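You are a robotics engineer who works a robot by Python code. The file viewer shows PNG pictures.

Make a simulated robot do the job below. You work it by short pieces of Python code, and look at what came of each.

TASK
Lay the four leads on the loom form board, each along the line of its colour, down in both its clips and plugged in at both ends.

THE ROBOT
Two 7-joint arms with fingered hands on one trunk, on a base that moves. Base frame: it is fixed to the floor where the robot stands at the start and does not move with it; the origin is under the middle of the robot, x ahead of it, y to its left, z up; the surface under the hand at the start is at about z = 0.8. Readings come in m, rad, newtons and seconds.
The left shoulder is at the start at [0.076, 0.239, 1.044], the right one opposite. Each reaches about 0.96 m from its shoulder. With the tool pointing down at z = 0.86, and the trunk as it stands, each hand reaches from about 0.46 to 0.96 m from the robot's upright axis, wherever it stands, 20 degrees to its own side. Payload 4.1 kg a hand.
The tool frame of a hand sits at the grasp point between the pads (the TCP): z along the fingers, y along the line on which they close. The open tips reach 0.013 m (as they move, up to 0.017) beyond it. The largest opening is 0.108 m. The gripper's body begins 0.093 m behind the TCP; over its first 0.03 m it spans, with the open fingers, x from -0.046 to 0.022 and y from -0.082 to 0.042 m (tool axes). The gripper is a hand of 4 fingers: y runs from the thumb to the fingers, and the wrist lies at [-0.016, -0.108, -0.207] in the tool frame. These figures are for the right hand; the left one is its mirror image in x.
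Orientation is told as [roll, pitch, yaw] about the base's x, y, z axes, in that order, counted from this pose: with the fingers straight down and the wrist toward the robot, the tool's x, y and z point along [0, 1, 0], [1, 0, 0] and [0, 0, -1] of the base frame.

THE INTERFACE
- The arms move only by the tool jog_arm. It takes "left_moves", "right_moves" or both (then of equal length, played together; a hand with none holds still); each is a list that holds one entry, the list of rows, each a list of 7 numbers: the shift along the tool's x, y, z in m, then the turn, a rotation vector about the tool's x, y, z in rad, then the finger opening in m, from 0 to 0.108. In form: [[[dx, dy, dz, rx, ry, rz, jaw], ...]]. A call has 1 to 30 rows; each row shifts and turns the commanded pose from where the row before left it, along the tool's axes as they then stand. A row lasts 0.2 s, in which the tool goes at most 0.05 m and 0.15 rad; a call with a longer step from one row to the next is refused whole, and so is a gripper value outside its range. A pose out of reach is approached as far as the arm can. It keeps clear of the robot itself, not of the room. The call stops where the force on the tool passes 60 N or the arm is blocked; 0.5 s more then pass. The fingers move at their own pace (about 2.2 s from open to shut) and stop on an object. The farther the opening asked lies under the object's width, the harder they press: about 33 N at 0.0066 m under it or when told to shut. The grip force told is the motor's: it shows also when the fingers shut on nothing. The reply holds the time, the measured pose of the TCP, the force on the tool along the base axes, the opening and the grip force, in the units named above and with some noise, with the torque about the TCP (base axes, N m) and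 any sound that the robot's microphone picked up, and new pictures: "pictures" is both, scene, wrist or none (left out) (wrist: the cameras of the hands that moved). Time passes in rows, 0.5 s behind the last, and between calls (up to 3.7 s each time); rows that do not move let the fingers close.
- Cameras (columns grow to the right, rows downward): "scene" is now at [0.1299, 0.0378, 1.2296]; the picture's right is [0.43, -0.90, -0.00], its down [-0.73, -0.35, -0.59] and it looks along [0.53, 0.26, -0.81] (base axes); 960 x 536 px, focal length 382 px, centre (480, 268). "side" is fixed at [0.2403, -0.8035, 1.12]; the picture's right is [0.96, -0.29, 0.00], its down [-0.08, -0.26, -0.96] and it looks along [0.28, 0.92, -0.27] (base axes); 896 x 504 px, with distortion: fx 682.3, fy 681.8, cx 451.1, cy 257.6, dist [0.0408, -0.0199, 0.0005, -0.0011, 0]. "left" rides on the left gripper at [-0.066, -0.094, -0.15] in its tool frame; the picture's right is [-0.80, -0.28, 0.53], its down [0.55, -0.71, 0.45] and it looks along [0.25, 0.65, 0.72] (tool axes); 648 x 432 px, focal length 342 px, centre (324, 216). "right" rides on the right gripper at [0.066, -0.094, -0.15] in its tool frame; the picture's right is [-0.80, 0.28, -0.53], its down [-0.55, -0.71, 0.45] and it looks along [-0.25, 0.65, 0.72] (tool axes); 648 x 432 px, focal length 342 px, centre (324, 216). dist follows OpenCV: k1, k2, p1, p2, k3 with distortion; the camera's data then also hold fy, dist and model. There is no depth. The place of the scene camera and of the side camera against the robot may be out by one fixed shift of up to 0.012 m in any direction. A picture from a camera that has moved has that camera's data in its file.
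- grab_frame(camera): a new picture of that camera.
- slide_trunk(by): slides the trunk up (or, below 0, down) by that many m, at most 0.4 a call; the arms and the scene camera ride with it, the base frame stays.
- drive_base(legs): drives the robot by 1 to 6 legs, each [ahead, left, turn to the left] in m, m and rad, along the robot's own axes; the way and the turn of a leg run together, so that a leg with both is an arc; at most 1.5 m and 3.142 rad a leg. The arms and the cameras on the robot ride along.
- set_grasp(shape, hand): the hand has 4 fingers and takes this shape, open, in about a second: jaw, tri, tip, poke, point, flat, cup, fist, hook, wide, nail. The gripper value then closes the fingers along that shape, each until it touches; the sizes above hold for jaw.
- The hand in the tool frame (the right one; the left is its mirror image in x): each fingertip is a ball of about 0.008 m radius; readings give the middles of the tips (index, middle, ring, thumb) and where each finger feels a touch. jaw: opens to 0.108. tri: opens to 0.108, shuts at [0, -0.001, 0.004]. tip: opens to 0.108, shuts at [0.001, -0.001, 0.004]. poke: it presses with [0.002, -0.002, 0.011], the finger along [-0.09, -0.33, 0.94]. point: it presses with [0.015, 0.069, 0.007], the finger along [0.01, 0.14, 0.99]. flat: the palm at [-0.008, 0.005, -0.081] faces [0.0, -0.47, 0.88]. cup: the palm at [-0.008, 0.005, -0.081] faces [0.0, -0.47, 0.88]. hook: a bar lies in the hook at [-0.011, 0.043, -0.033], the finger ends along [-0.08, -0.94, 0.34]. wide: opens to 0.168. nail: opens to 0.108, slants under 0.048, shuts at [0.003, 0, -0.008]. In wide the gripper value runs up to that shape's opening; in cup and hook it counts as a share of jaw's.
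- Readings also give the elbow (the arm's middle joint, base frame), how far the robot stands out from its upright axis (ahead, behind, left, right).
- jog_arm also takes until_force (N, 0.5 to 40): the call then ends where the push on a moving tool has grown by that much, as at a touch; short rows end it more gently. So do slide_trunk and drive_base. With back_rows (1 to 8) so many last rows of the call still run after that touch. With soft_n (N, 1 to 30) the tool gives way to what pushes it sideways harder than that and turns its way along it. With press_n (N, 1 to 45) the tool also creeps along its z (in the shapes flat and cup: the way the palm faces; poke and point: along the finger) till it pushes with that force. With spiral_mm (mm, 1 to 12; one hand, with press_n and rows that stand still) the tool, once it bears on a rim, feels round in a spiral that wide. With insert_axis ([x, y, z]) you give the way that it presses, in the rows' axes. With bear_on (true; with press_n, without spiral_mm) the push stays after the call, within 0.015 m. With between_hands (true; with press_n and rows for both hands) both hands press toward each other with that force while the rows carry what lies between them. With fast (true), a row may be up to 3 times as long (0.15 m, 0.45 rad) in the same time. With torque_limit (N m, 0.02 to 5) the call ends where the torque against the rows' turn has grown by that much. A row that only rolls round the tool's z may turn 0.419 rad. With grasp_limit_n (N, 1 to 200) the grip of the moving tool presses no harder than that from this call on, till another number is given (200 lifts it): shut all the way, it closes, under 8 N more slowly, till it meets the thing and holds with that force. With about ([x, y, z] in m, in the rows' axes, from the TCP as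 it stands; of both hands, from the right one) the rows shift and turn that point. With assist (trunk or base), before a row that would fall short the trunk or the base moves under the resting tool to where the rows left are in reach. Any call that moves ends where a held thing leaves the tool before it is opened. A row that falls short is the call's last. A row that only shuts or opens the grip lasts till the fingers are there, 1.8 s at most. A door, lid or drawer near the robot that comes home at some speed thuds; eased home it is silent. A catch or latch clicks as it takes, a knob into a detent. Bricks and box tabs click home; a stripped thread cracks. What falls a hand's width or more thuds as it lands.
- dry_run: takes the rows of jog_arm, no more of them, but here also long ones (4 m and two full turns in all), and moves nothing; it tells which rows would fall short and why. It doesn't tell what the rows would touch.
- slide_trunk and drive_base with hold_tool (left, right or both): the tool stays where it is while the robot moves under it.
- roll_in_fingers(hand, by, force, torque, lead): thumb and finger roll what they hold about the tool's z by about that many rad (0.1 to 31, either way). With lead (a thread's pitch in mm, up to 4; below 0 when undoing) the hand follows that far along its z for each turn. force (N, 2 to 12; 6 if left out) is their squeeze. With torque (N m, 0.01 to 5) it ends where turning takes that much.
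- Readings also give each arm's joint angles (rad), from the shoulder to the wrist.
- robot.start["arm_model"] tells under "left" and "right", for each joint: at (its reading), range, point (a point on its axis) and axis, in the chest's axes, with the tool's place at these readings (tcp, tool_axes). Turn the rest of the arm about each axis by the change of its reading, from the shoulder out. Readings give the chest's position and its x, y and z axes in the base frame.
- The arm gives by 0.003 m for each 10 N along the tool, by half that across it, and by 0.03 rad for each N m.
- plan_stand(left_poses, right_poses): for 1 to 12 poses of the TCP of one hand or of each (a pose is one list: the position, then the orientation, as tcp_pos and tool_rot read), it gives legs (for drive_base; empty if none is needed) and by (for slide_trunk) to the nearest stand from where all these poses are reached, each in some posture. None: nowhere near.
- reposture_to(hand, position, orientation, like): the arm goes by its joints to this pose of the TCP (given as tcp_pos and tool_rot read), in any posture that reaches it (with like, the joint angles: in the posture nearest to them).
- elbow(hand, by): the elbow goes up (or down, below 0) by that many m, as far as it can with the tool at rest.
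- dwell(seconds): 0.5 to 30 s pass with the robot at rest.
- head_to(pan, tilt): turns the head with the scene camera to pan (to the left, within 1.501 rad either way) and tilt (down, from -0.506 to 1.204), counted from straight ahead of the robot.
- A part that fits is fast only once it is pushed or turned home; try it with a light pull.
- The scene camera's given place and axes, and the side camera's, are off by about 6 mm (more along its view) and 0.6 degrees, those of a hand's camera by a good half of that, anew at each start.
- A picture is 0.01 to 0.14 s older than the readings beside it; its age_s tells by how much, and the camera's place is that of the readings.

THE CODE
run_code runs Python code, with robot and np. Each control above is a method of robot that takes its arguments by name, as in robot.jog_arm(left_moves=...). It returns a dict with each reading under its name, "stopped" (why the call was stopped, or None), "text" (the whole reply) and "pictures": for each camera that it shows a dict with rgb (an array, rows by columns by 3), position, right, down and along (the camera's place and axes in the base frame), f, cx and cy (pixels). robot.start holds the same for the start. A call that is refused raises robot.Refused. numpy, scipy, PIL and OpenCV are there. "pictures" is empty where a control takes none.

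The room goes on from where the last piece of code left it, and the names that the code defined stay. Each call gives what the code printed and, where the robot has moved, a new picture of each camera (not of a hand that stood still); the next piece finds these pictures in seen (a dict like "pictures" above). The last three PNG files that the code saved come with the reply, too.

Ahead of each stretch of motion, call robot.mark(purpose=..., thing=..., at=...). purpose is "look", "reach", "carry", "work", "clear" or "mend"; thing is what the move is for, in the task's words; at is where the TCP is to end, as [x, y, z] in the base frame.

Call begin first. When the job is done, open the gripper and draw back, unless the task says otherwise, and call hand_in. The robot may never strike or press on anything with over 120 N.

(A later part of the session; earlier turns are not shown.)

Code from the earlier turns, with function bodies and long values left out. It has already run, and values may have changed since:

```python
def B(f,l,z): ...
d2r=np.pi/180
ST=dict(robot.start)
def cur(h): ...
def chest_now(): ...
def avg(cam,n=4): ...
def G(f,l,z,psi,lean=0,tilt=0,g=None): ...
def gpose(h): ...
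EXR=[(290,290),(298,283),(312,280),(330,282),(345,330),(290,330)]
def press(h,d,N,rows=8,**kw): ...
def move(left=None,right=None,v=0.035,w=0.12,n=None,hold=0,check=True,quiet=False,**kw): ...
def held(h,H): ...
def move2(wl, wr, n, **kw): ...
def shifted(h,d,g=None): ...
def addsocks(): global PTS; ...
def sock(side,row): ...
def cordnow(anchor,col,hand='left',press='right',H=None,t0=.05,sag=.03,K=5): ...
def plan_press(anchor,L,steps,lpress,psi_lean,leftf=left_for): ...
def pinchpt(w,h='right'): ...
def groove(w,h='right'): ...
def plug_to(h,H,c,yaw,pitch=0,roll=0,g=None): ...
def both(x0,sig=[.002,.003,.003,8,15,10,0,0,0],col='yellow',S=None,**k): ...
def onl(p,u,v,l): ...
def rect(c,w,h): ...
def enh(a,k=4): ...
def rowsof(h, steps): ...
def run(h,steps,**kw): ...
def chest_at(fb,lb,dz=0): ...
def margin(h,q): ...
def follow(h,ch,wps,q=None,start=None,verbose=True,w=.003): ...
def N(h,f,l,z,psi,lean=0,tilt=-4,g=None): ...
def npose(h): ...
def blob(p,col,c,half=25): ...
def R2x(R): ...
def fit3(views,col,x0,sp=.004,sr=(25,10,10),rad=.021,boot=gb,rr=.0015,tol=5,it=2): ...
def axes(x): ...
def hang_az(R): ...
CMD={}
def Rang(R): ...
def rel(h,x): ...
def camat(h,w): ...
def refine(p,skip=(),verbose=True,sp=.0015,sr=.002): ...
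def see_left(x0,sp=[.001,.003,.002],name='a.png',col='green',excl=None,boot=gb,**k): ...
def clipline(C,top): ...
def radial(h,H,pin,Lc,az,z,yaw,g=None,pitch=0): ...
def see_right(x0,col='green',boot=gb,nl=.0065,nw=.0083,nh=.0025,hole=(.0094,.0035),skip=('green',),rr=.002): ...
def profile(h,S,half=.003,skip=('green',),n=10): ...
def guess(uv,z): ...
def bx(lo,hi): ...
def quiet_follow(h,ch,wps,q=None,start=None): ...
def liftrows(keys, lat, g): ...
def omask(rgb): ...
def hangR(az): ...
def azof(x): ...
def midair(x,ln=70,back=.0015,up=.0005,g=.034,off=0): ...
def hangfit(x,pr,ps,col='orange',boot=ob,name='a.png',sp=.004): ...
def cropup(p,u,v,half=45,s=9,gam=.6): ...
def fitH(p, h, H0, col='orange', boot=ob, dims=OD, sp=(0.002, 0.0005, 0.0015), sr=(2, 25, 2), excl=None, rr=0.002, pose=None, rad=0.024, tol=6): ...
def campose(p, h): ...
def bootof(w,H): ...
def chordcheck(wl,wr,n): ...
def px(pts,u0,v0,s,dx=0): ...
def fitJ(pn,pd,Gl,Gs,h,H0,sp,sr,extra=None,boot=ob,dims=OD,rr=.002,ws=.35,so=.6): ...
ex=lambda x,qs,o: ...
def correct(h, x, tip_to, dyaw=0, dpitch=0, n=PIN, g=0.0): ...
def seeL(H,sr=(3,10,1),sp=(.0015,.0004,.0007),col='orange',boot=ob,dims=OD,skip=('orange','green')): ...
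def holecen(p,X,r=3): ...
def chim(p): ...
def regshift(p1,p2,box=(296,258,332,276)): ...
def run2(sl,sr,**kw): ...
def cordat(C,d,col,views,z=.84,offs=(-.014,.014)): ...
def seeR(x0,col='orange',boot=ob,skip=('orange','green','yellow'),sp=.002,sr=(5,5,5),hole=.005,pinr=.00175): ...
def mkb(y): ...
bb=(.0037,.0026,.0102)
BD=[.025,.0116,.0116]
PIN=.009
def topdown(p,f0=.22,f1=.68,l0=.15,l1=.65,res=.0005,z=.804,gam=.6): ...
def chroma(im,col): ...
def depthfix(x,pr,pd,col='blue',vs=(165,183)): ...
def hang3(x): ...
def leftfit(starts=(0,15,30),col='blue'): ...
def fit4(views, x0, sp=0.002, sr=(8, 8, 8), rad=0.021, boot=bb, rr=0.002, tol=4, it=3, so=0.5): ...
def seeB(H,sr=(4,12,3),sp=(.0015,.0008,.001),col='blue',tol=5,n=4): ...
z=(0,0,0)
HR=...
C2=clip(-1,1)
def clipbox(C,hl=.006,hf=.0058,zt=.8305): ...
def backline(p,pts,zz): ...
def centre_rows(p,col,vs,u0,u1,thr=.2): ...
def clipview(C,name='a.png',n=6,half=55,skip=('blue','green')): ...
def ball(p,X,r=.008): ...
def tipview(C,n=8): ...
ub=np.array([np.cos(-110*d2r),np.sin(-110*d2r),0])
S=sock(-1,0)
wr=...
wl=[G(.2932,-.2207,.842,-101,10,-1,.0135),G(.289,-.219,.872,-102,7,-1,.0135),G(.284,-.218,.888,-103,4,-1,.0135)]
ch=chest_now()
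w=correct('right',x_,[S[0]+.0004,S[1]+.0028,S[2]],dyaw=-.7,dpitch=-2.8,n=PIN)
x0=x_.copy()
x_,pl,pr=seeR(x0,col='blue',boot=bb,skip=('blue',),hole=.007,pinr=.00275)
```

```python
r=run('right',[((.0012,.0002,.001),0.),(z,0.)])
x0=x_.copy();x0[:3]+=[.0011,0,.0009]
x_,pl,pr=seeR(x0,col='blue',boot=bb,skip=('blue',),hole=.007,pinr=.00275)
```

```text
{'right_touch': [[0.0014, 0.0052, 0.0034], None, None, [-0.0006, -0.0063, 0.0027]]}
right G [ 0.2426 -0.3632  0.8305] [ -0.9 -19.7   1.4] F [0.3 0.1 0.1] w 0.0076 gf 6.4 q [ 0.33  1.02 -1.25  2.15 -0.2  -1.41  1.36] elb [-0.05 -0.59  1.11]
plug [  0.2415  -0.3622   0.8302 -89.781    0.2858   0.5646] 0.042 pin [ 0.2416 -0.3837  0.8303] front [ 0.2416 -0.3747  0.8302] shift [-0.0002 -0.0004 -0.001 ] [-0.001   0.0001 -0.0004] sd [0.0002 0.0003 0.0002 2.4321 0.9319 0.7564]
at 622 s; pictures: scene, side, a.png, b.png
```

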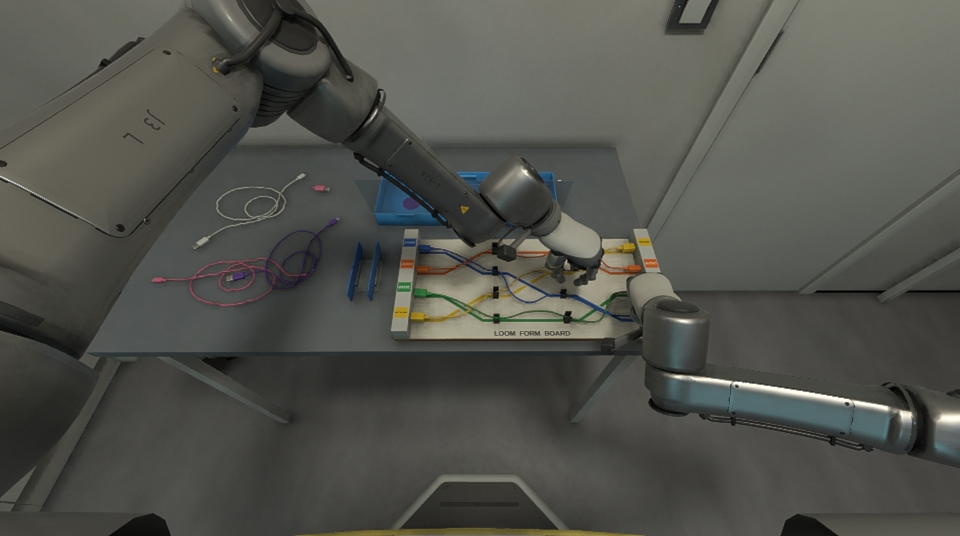

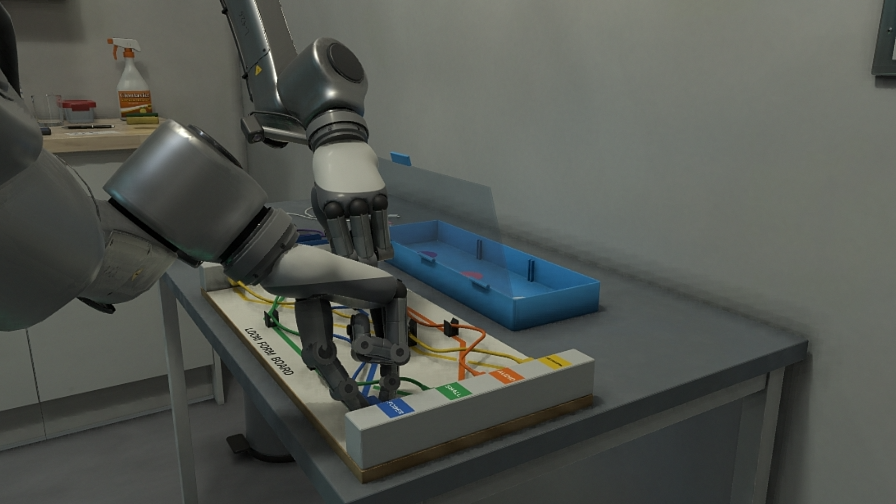

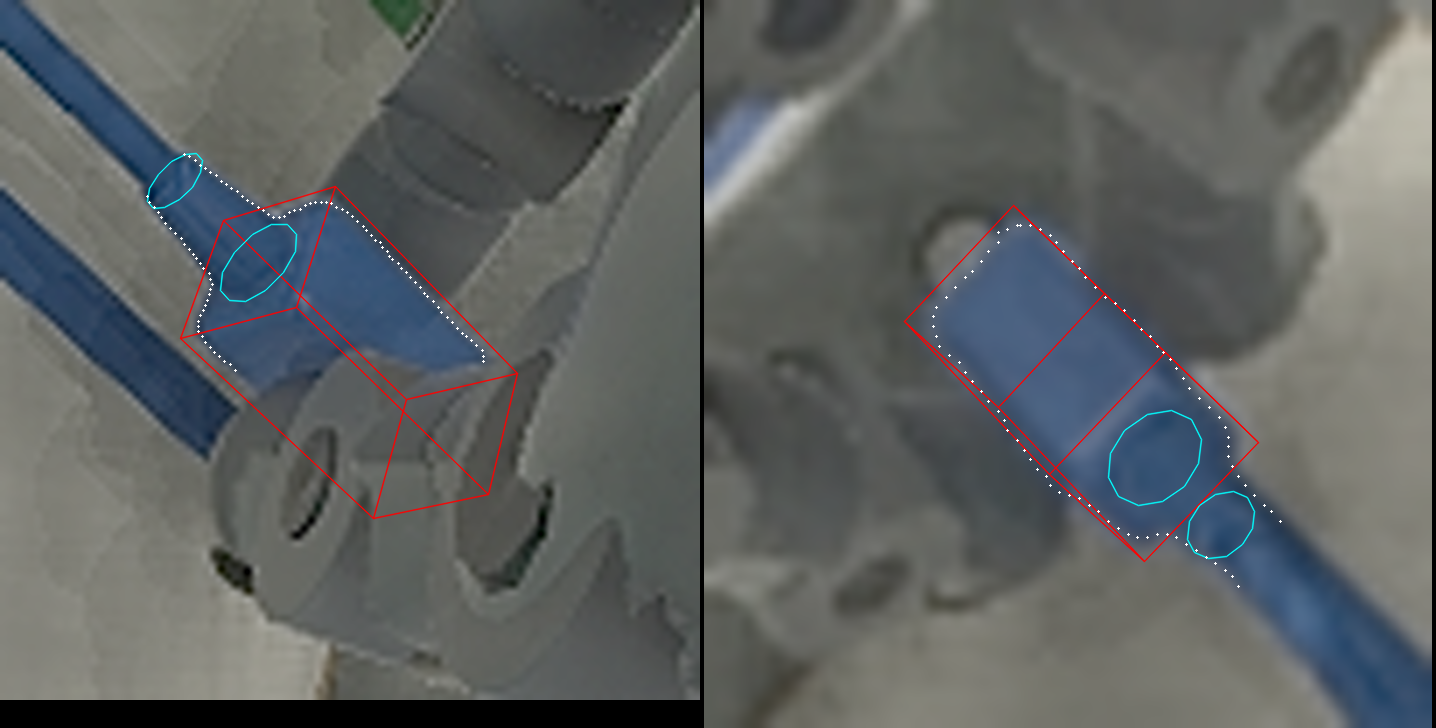

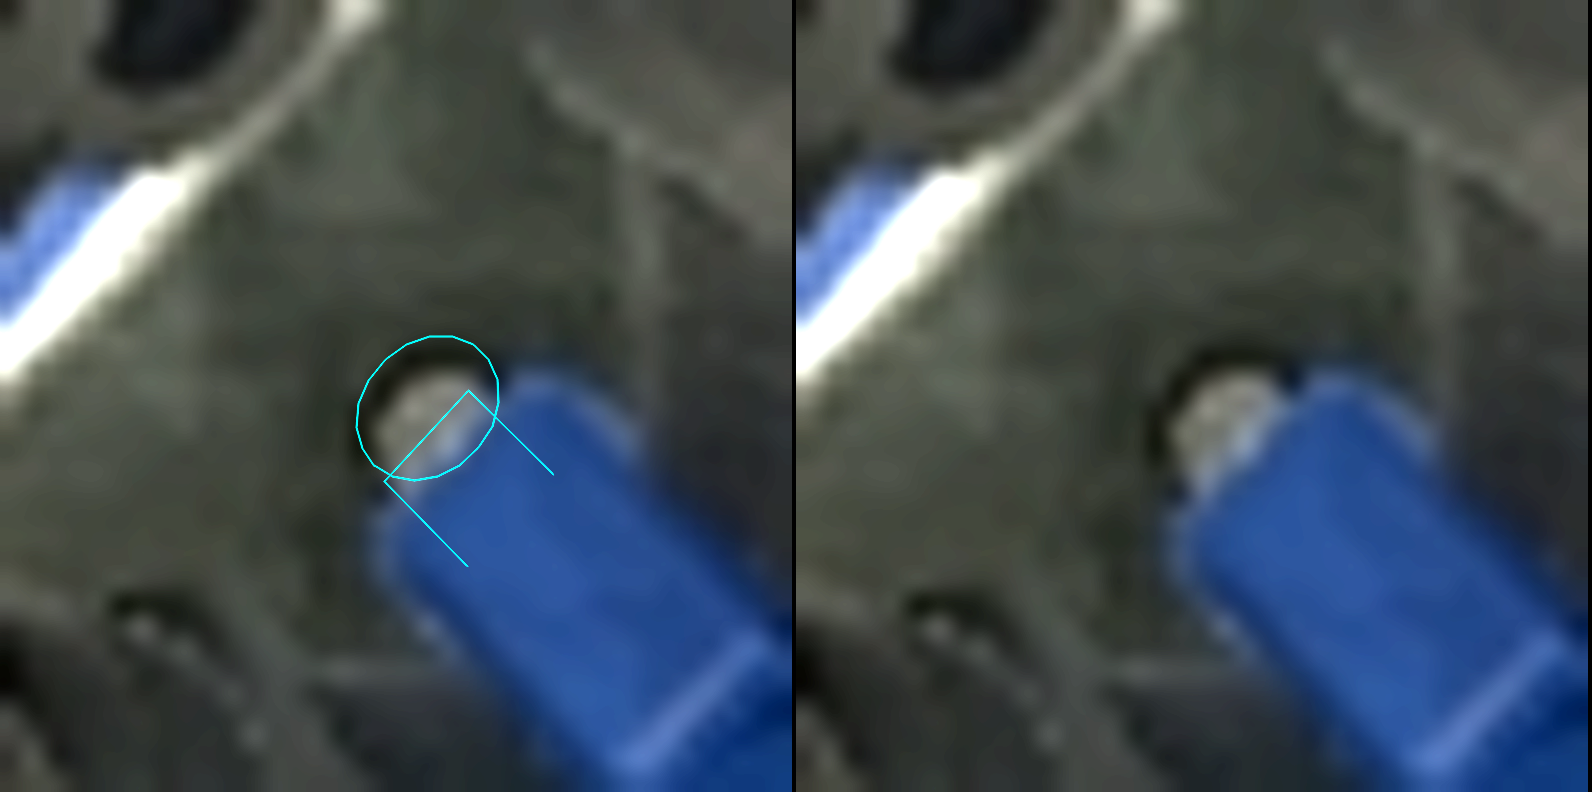

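```python
robot.mark(purpose='work',thing='blue lead (plug it into the right socket)',at=[float(v) for v in cur('right')[0]+B(0,-.0106,0)])
r=run('right',[((0,-.0013,0),0.)]*9,until_force=4.0)
x0=x_.copy();x0[:3]=[S[0]+.0005,gpose('right')[0][1]+.001,S[2]]
x_,pl,pr=seeR(x0,col='blue',boot=bb,skip=('blue',),hole=.007,pinr=.00275);rel('right',x_)
```

```text
STOPPED stopped in row 8 (right hand): the force on the tool changed by as much as was asked; the comma
{'right_touch': [[0.0012, 0.003, 0.0044], None, None, [0.0012, -0.0092, 0.0028]]}
right G [ 0.2433 -0.3681  0.833 ] [ -0.9 -19.7   1.4] F [0.4 1.5 0.2] w 0.0063 gf 6.3 q [ 0.33  1.03 -1.24  2.15 -0.19 -1.4   1.35] elb [-0.04 -0.6   1.11]
plug [  0.2408  -0.3671   0.8313 -90.0661  -5.5888   0.1889] 0.058 pin [ 0.2408 -0.3885  0.8292] front [ 0.2408 -0.3795  0.83  ] shift [ 0.0005 -0.0008  0.0002] [-0.001   0.     -0.0004] sd [0.0002 0.0003 0.0003 2.4462 0.965  0.9421]
plug centre from the tips (nose, side, up) mm [ 0.6 -0.4 -1.5] tip line in plug axes [-0.1   1.   -0.02]
at 625 s; pictures: scene, right, side, a.png, b.png
```

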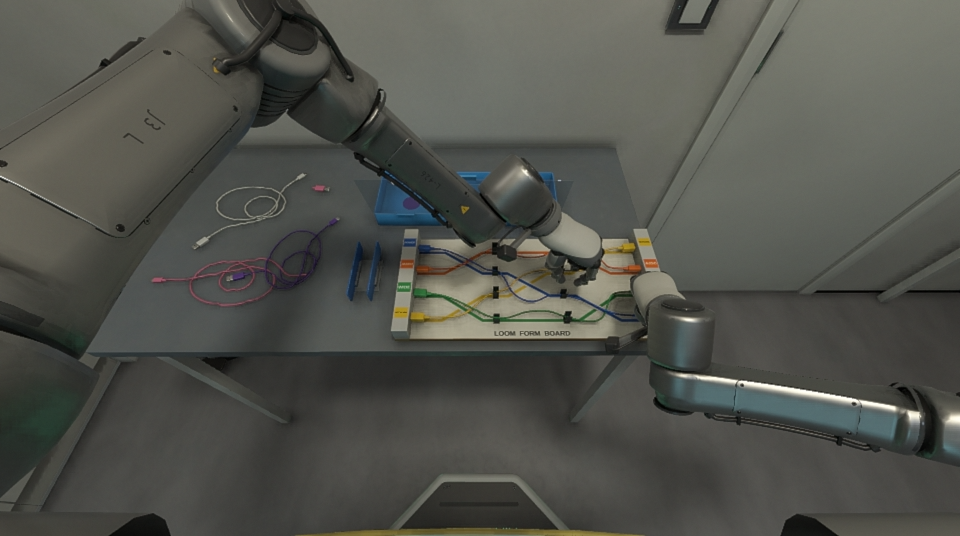

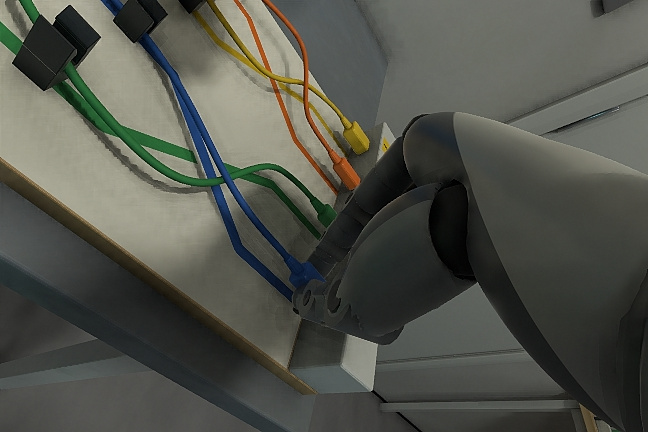

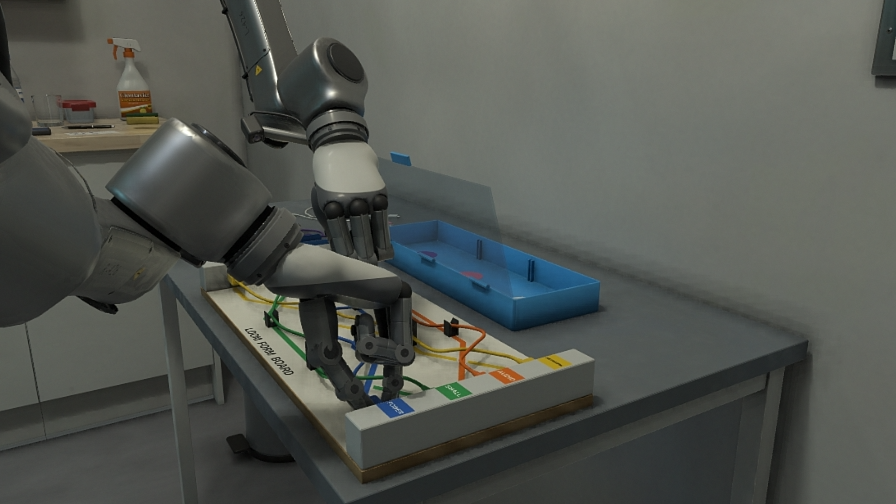

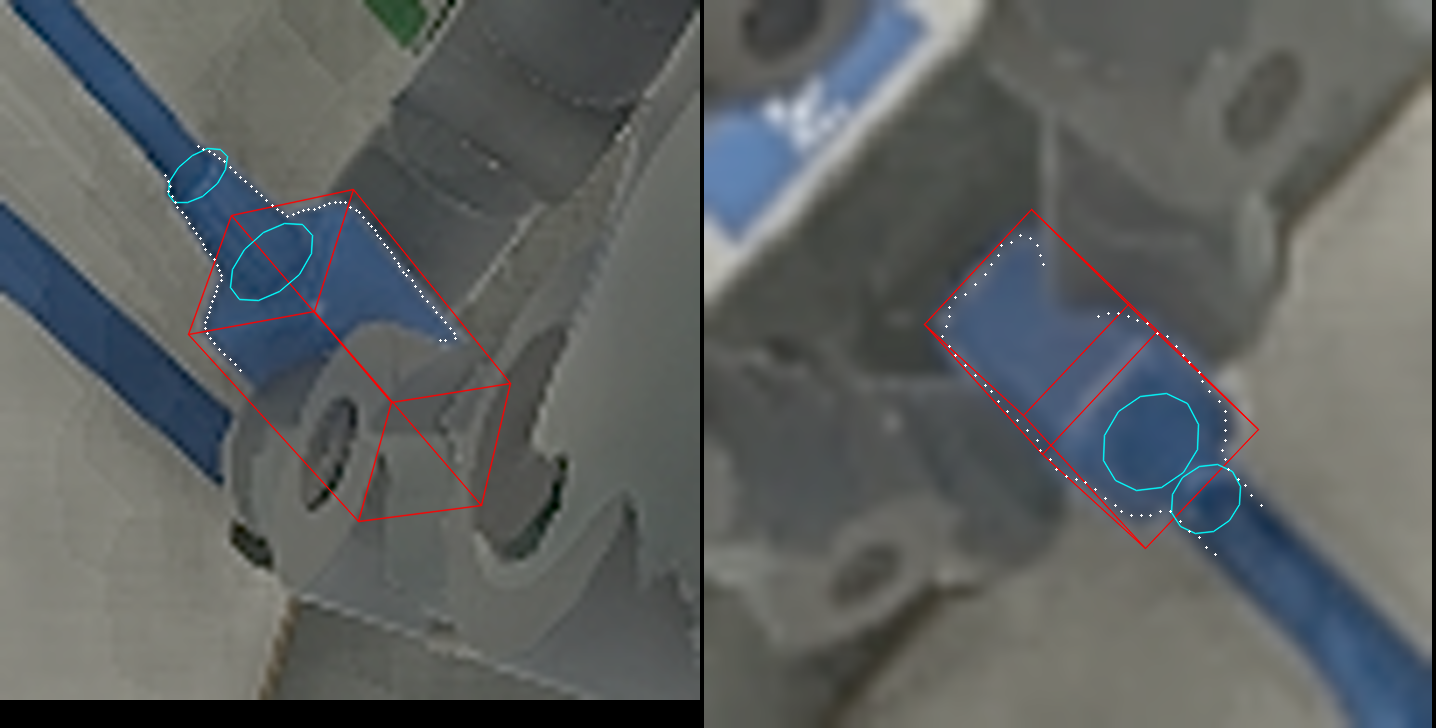

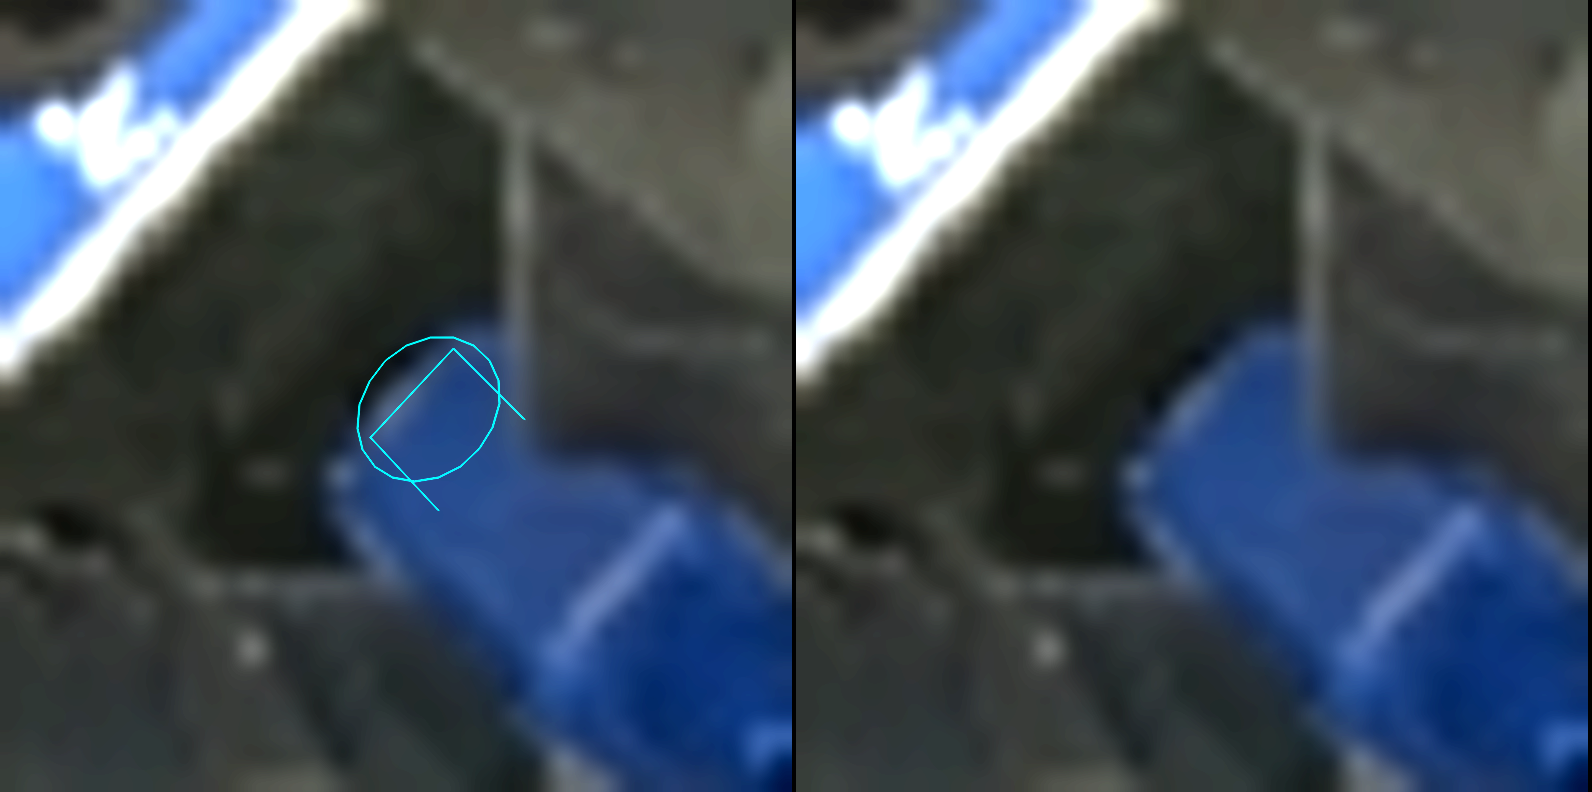

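```python
CMD['right']=None
r=run('right',[((-.0006,-.0003,-.0011),0.)]*2+[((0,-.0012,0),0.)]*6,until_force=5.0,grasp_limit_n=14)
x0=x_.copy();x0[:3]=[S[0]+.0005,gpose('right')[0][1]+.001,S[2]];x0[4]=-1
x_,pl,pr=seeR(x0,col='blue',boot=bb,skip=('blue',),hole=.007,pinr=.00275);rel('right',x_)
```

```text
STOPPED stopped in row 6 (right hand): the force on the tool changed by as much as was asked; the comma
{'right_touch': [[0.0005, 0.0032, 0.0041], None, None, [0.0014, -0.0088, 0.0034]]}
right G [ 0.2431 -0.3682  0.8306] [ -0.9 -19.7   1.4] F [0.9 1.7 0.9] w 0.0049 gf 13.6 q [ 0.32  1.03 -1.24  2.14 -0.2  -1.39  1.36] elb [-0.05 -0.6   1.11]
plug [  0.2406  -0.3677   0.8282 -89.2385   2.1452  -0.3933] 0.065 pin [ 0.2408 -0.3892  0.829 ] front [ 0.2407 -0.3802  0.8287] shift [ 0.0004 -0.0007  0.0001] [-0.0011 -0.0001 -0.0004] sd [0.0002 0.0003 0.0003 2.5498 1.1417 1.0061]
plug centre from the tips (nose, side, up) mm [ 1.3 -1.1 -1.8] tip line in plug axes [-0.04  1.    0.05]
at 626 s; pictures: scene, right, side, a.png, b.png
```

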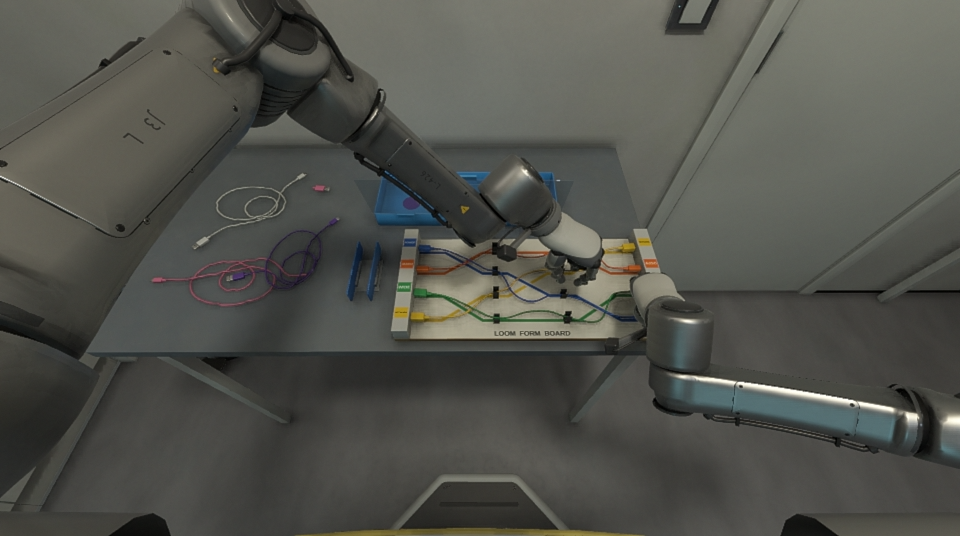

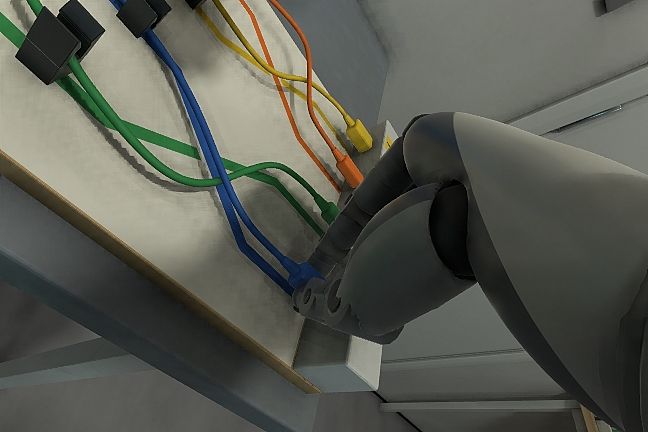

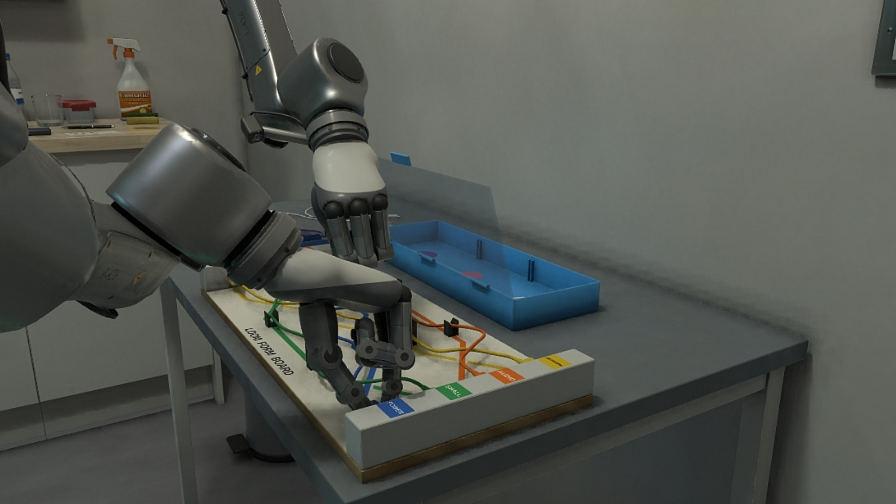

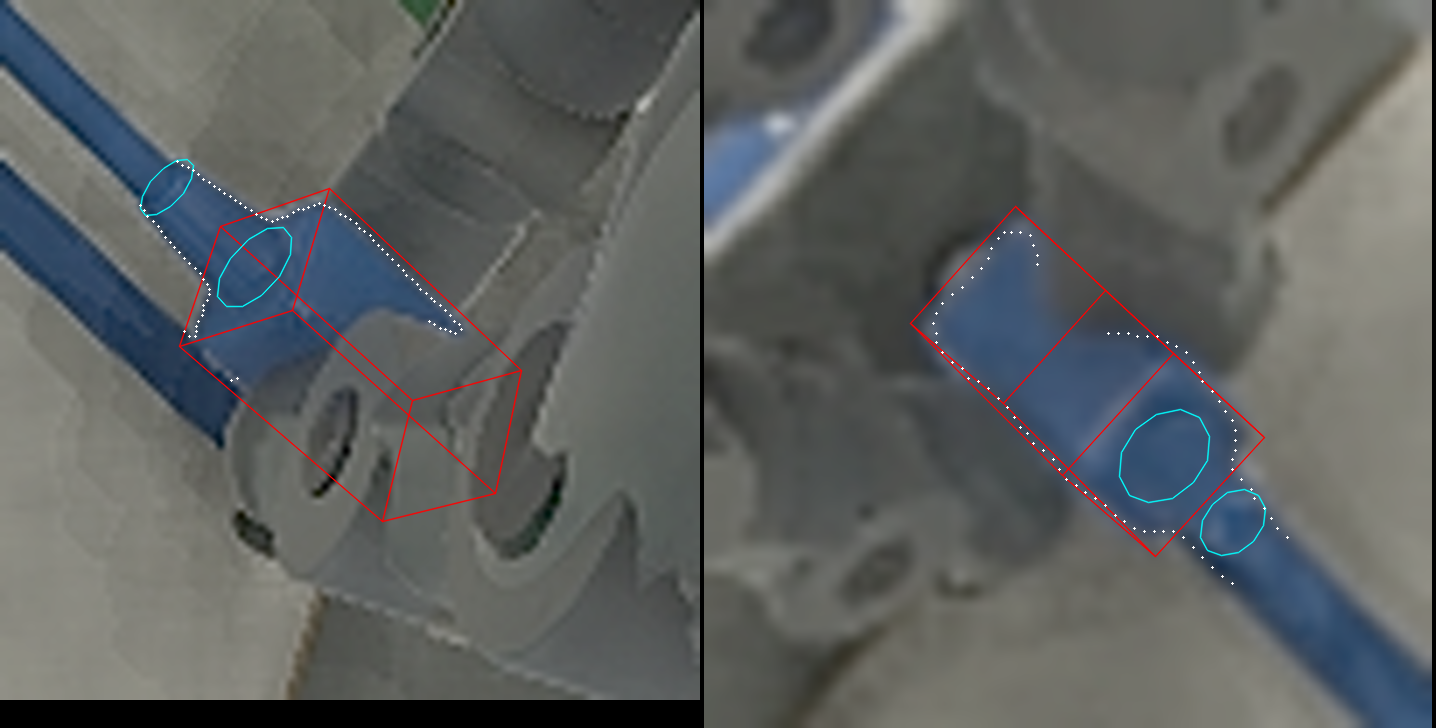

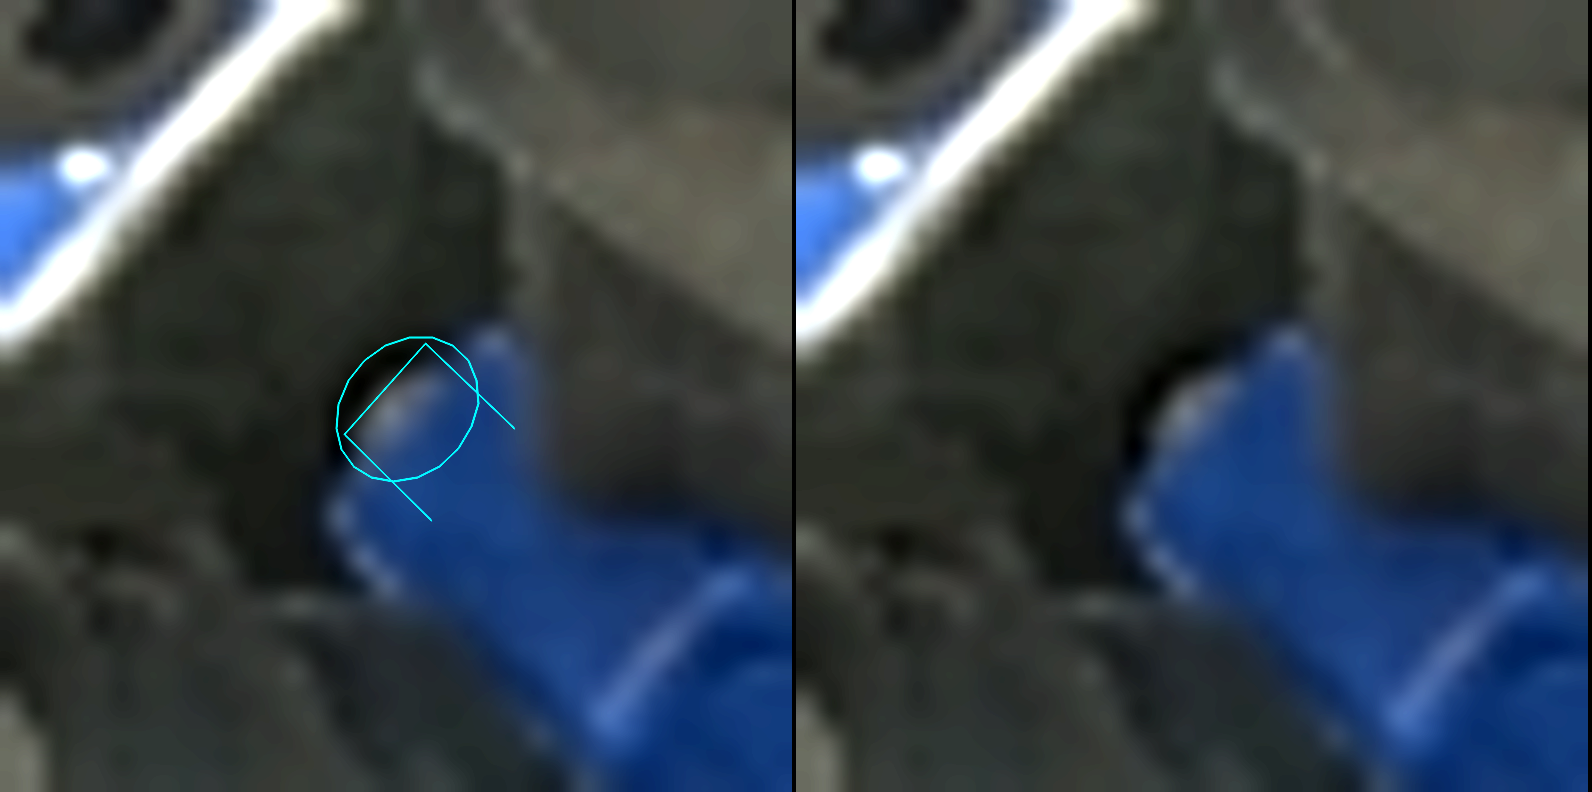

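```python
CMD['right']=None
r=run('right',[((0,.0008,.0006),0.),((0,.0004,.0007),0.),(z,0.)])
x0=x_.copy();x0[:3]=[S[0]+.0003,gpose('right')[0][1]+.001,S[2]];x0[4]=0
x_,pl,pr=seeR(x0,col='blue',boot=bb,skip=('blue',),hole=.007,pinr=.00275);rel('right',x_)
```

```text
{'right_touch': [[0.0014, 0.0026, 0.004], None, None, [0.0011, -0.0088, 0.003]]}
right G [ 0.2415 -0.3683  0.831 ] [ -0.7 -19.8   1.2] F [ 1.4 -0.5  0.4] w 0.0048 gf 13.6 q [ 0.32  1.03 -1.24  2.15 -0.2  -1.4   1.35] elb [-0.05 -0.6   1.11]
plug [  0.2398  -0.3675   0.8296 -87.9145  -0.5934  -0.6946] 0.067 pin [ 0.2406 -0.389   0.8294] front [ 0.2402 -0.38    0.8295] shift [0.0002 0.0006 0.0001] [-0.001   0.     -0.0005] sd [0.0003 0.0003 0.0003 2.9058 1.1697 1.1189]
plug centre from the tips (nose, side, up) mm [ 1.1 -0.4 -0.7] tip line in plug axes [-0.02  1.    0.05]
at 627 s; pictures: scene, side, a.png, b.png
```

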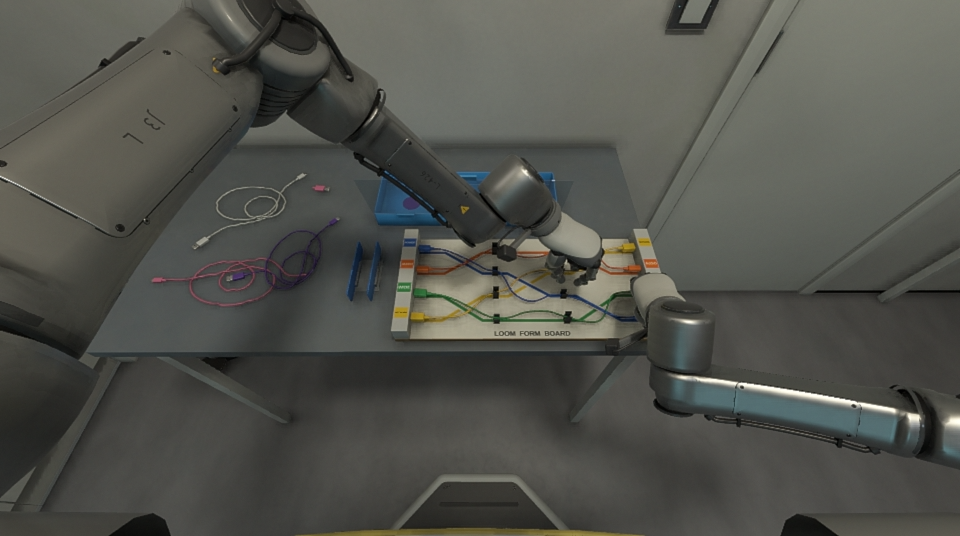

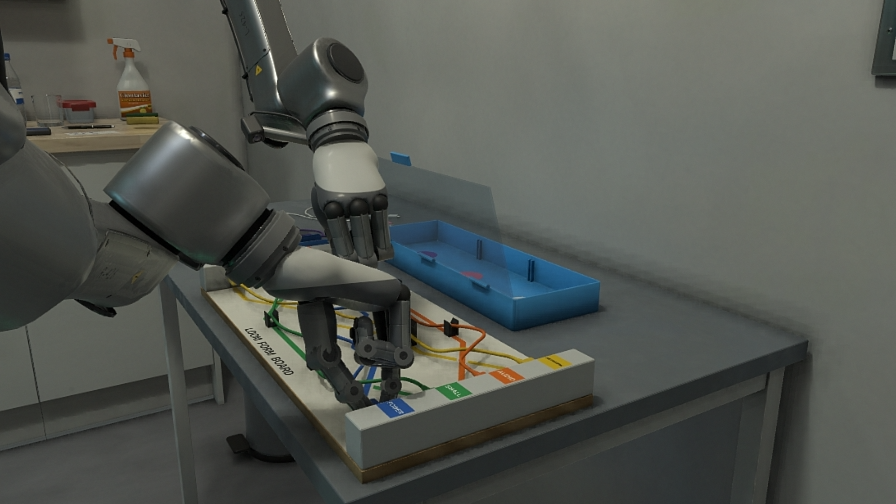

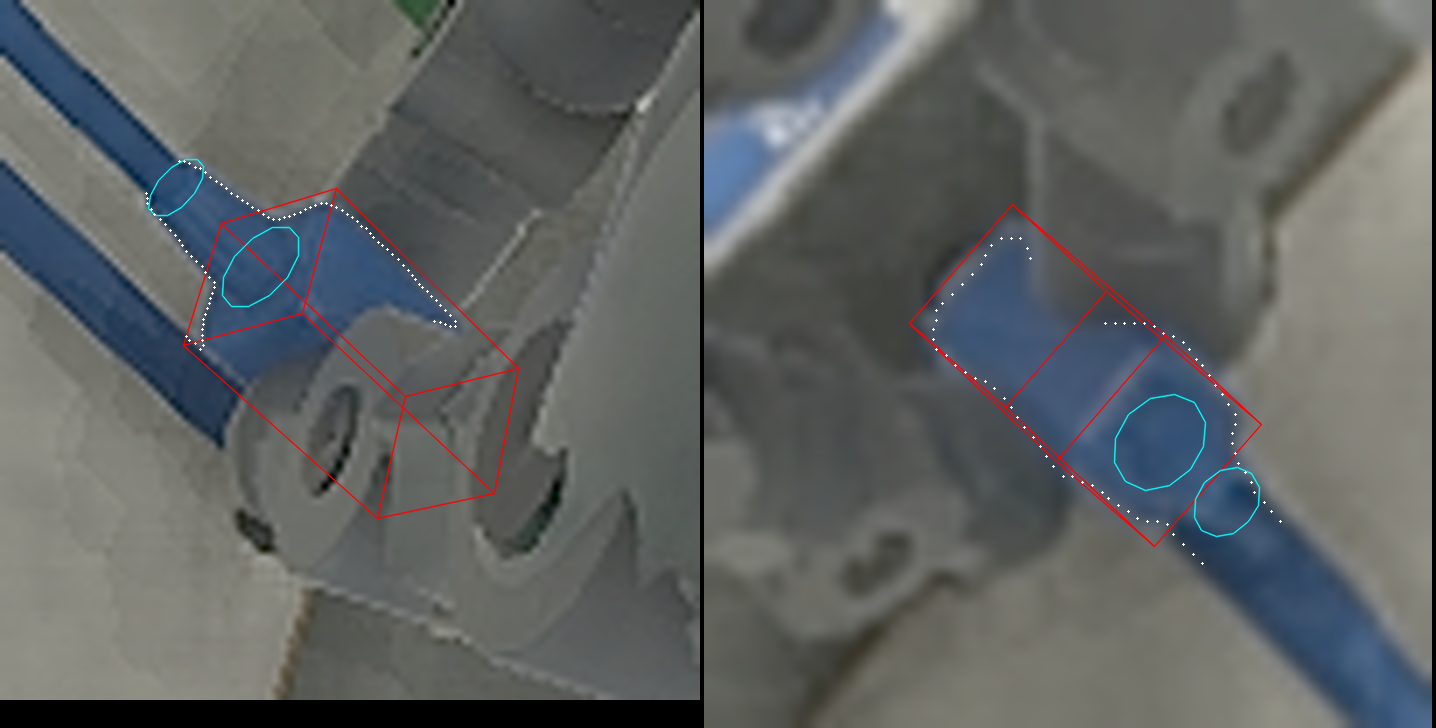

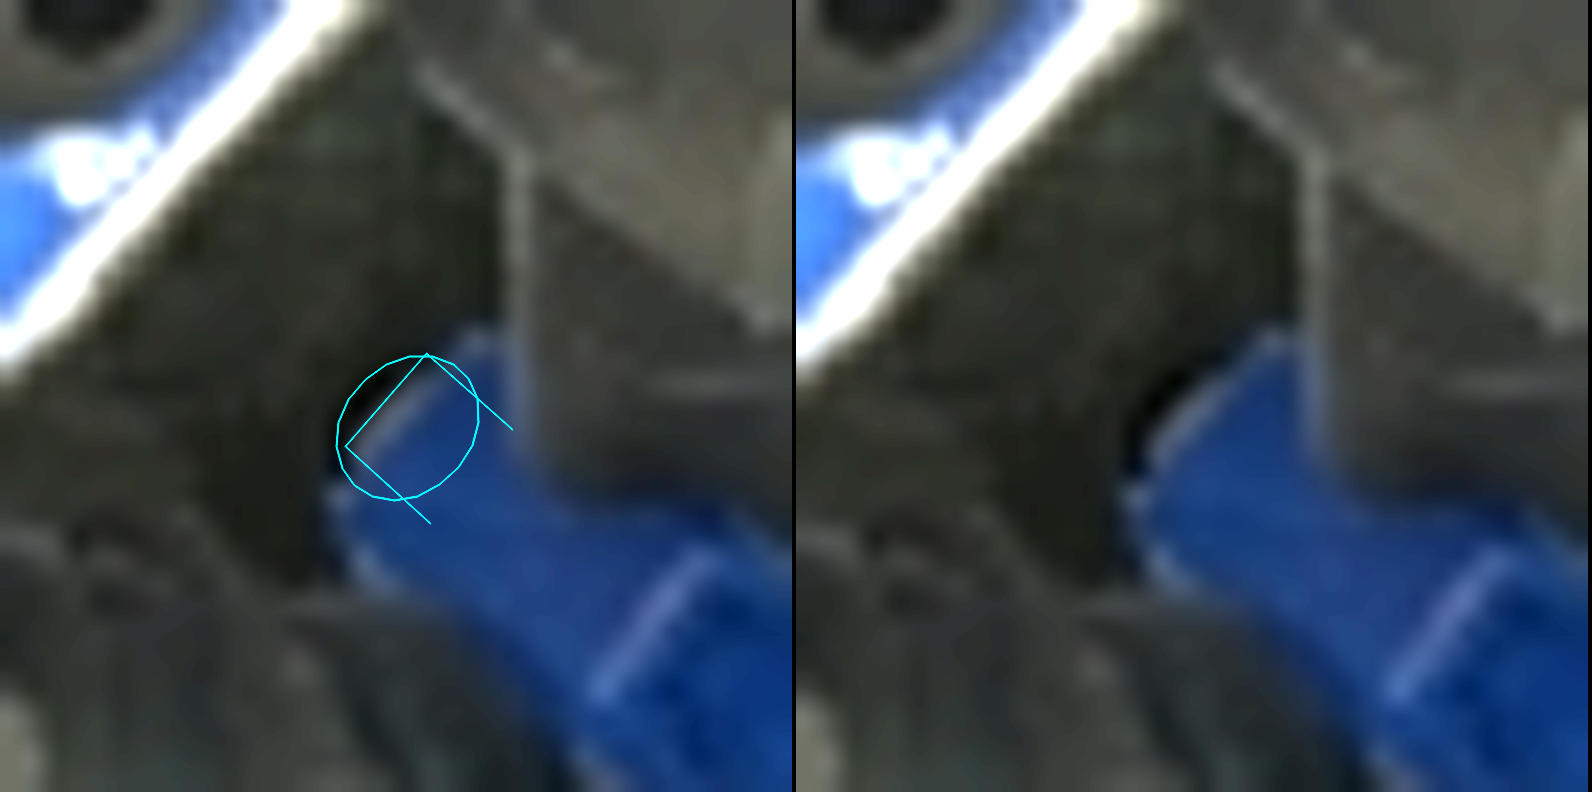

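```python
r=run('right',[((.0007,-.0008,.0001),0.),((.0006,-.001,.0001),0.),(z,0.)],grasp_limit_n=26)
r=press('right',(0,-1,0),14,10);CMD['right']=None;print(ST['right_wrist_force'])
x0=x_.copy();x0[:3]=[S[0]+.0003,max(gpose('right')[0][1]+.001,S[1]+.0125),S[2]];x0[4]=0;x0[3]=-90
x_,pl,pr=seeR(x0,col='blue',boot=bb,skip=('blue',),hole=.007,pinr=.00275);rel('right',x_)
```

```text
{'right_touch': [[0.0017, 0.0034, 0.0042], None, None, [0.0011, -0.0081, 0.0036]]}
right G [ 0.2413 -0.3687  0.8307] [ -0.8 -19.6   1.3] F [0.6 3.6 0.7] w 0.0036 gf 26.0 q [ 0.32  1.03 -1.24  2.14 -0.2  -1.39  1.36] elb [-0.05 -0.6   1.11]
{'right_touch': [[0.0028, 0.0044, 0.0041], None, None, [0.0006, -0.0089, 0.0025]], 'heard': 'snap'}
right G [ 0.2411 -0.376   0.8316] [ -0.7 -19.2   1.2] F [0.4 9.9 0.6] w 0.0036 gf 25.9 q [ 0.31  1.05 -1.23  2.14 -0.2  -1.36  1.36] elb [-0.05 -0.6   1.11]
[[0.0025, 0.0077, 0.0041], [-0.0093, -0.0024, -0.0631], [-0.0267, -0.0055, -0.0707], [0.001, -0.0102, 0.0011]]
[-2.2, 13.6, -1.1]
plug [  0.24    -0.3729   0.8296 -89.4536   0.4613  -1.507 ] 0.071 pin [ 0.2402 -0.3944  0.8298] front [ 0.2401 -0.3854  0.8297] shift [0.0003 0.0002 0.0001] [0.0008 0.0011 0.0001] sd [0.0002 0.0003 0.0003 2.6241 1.1924 1.0918]
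plug centre from the tips (nose, side, up) mm [-0.9  0.3 -2.6] tip line in plug axes [-0.03  1.   -0.07]
at 631 s; pictures: scene, right, side, a.png, b.png
```

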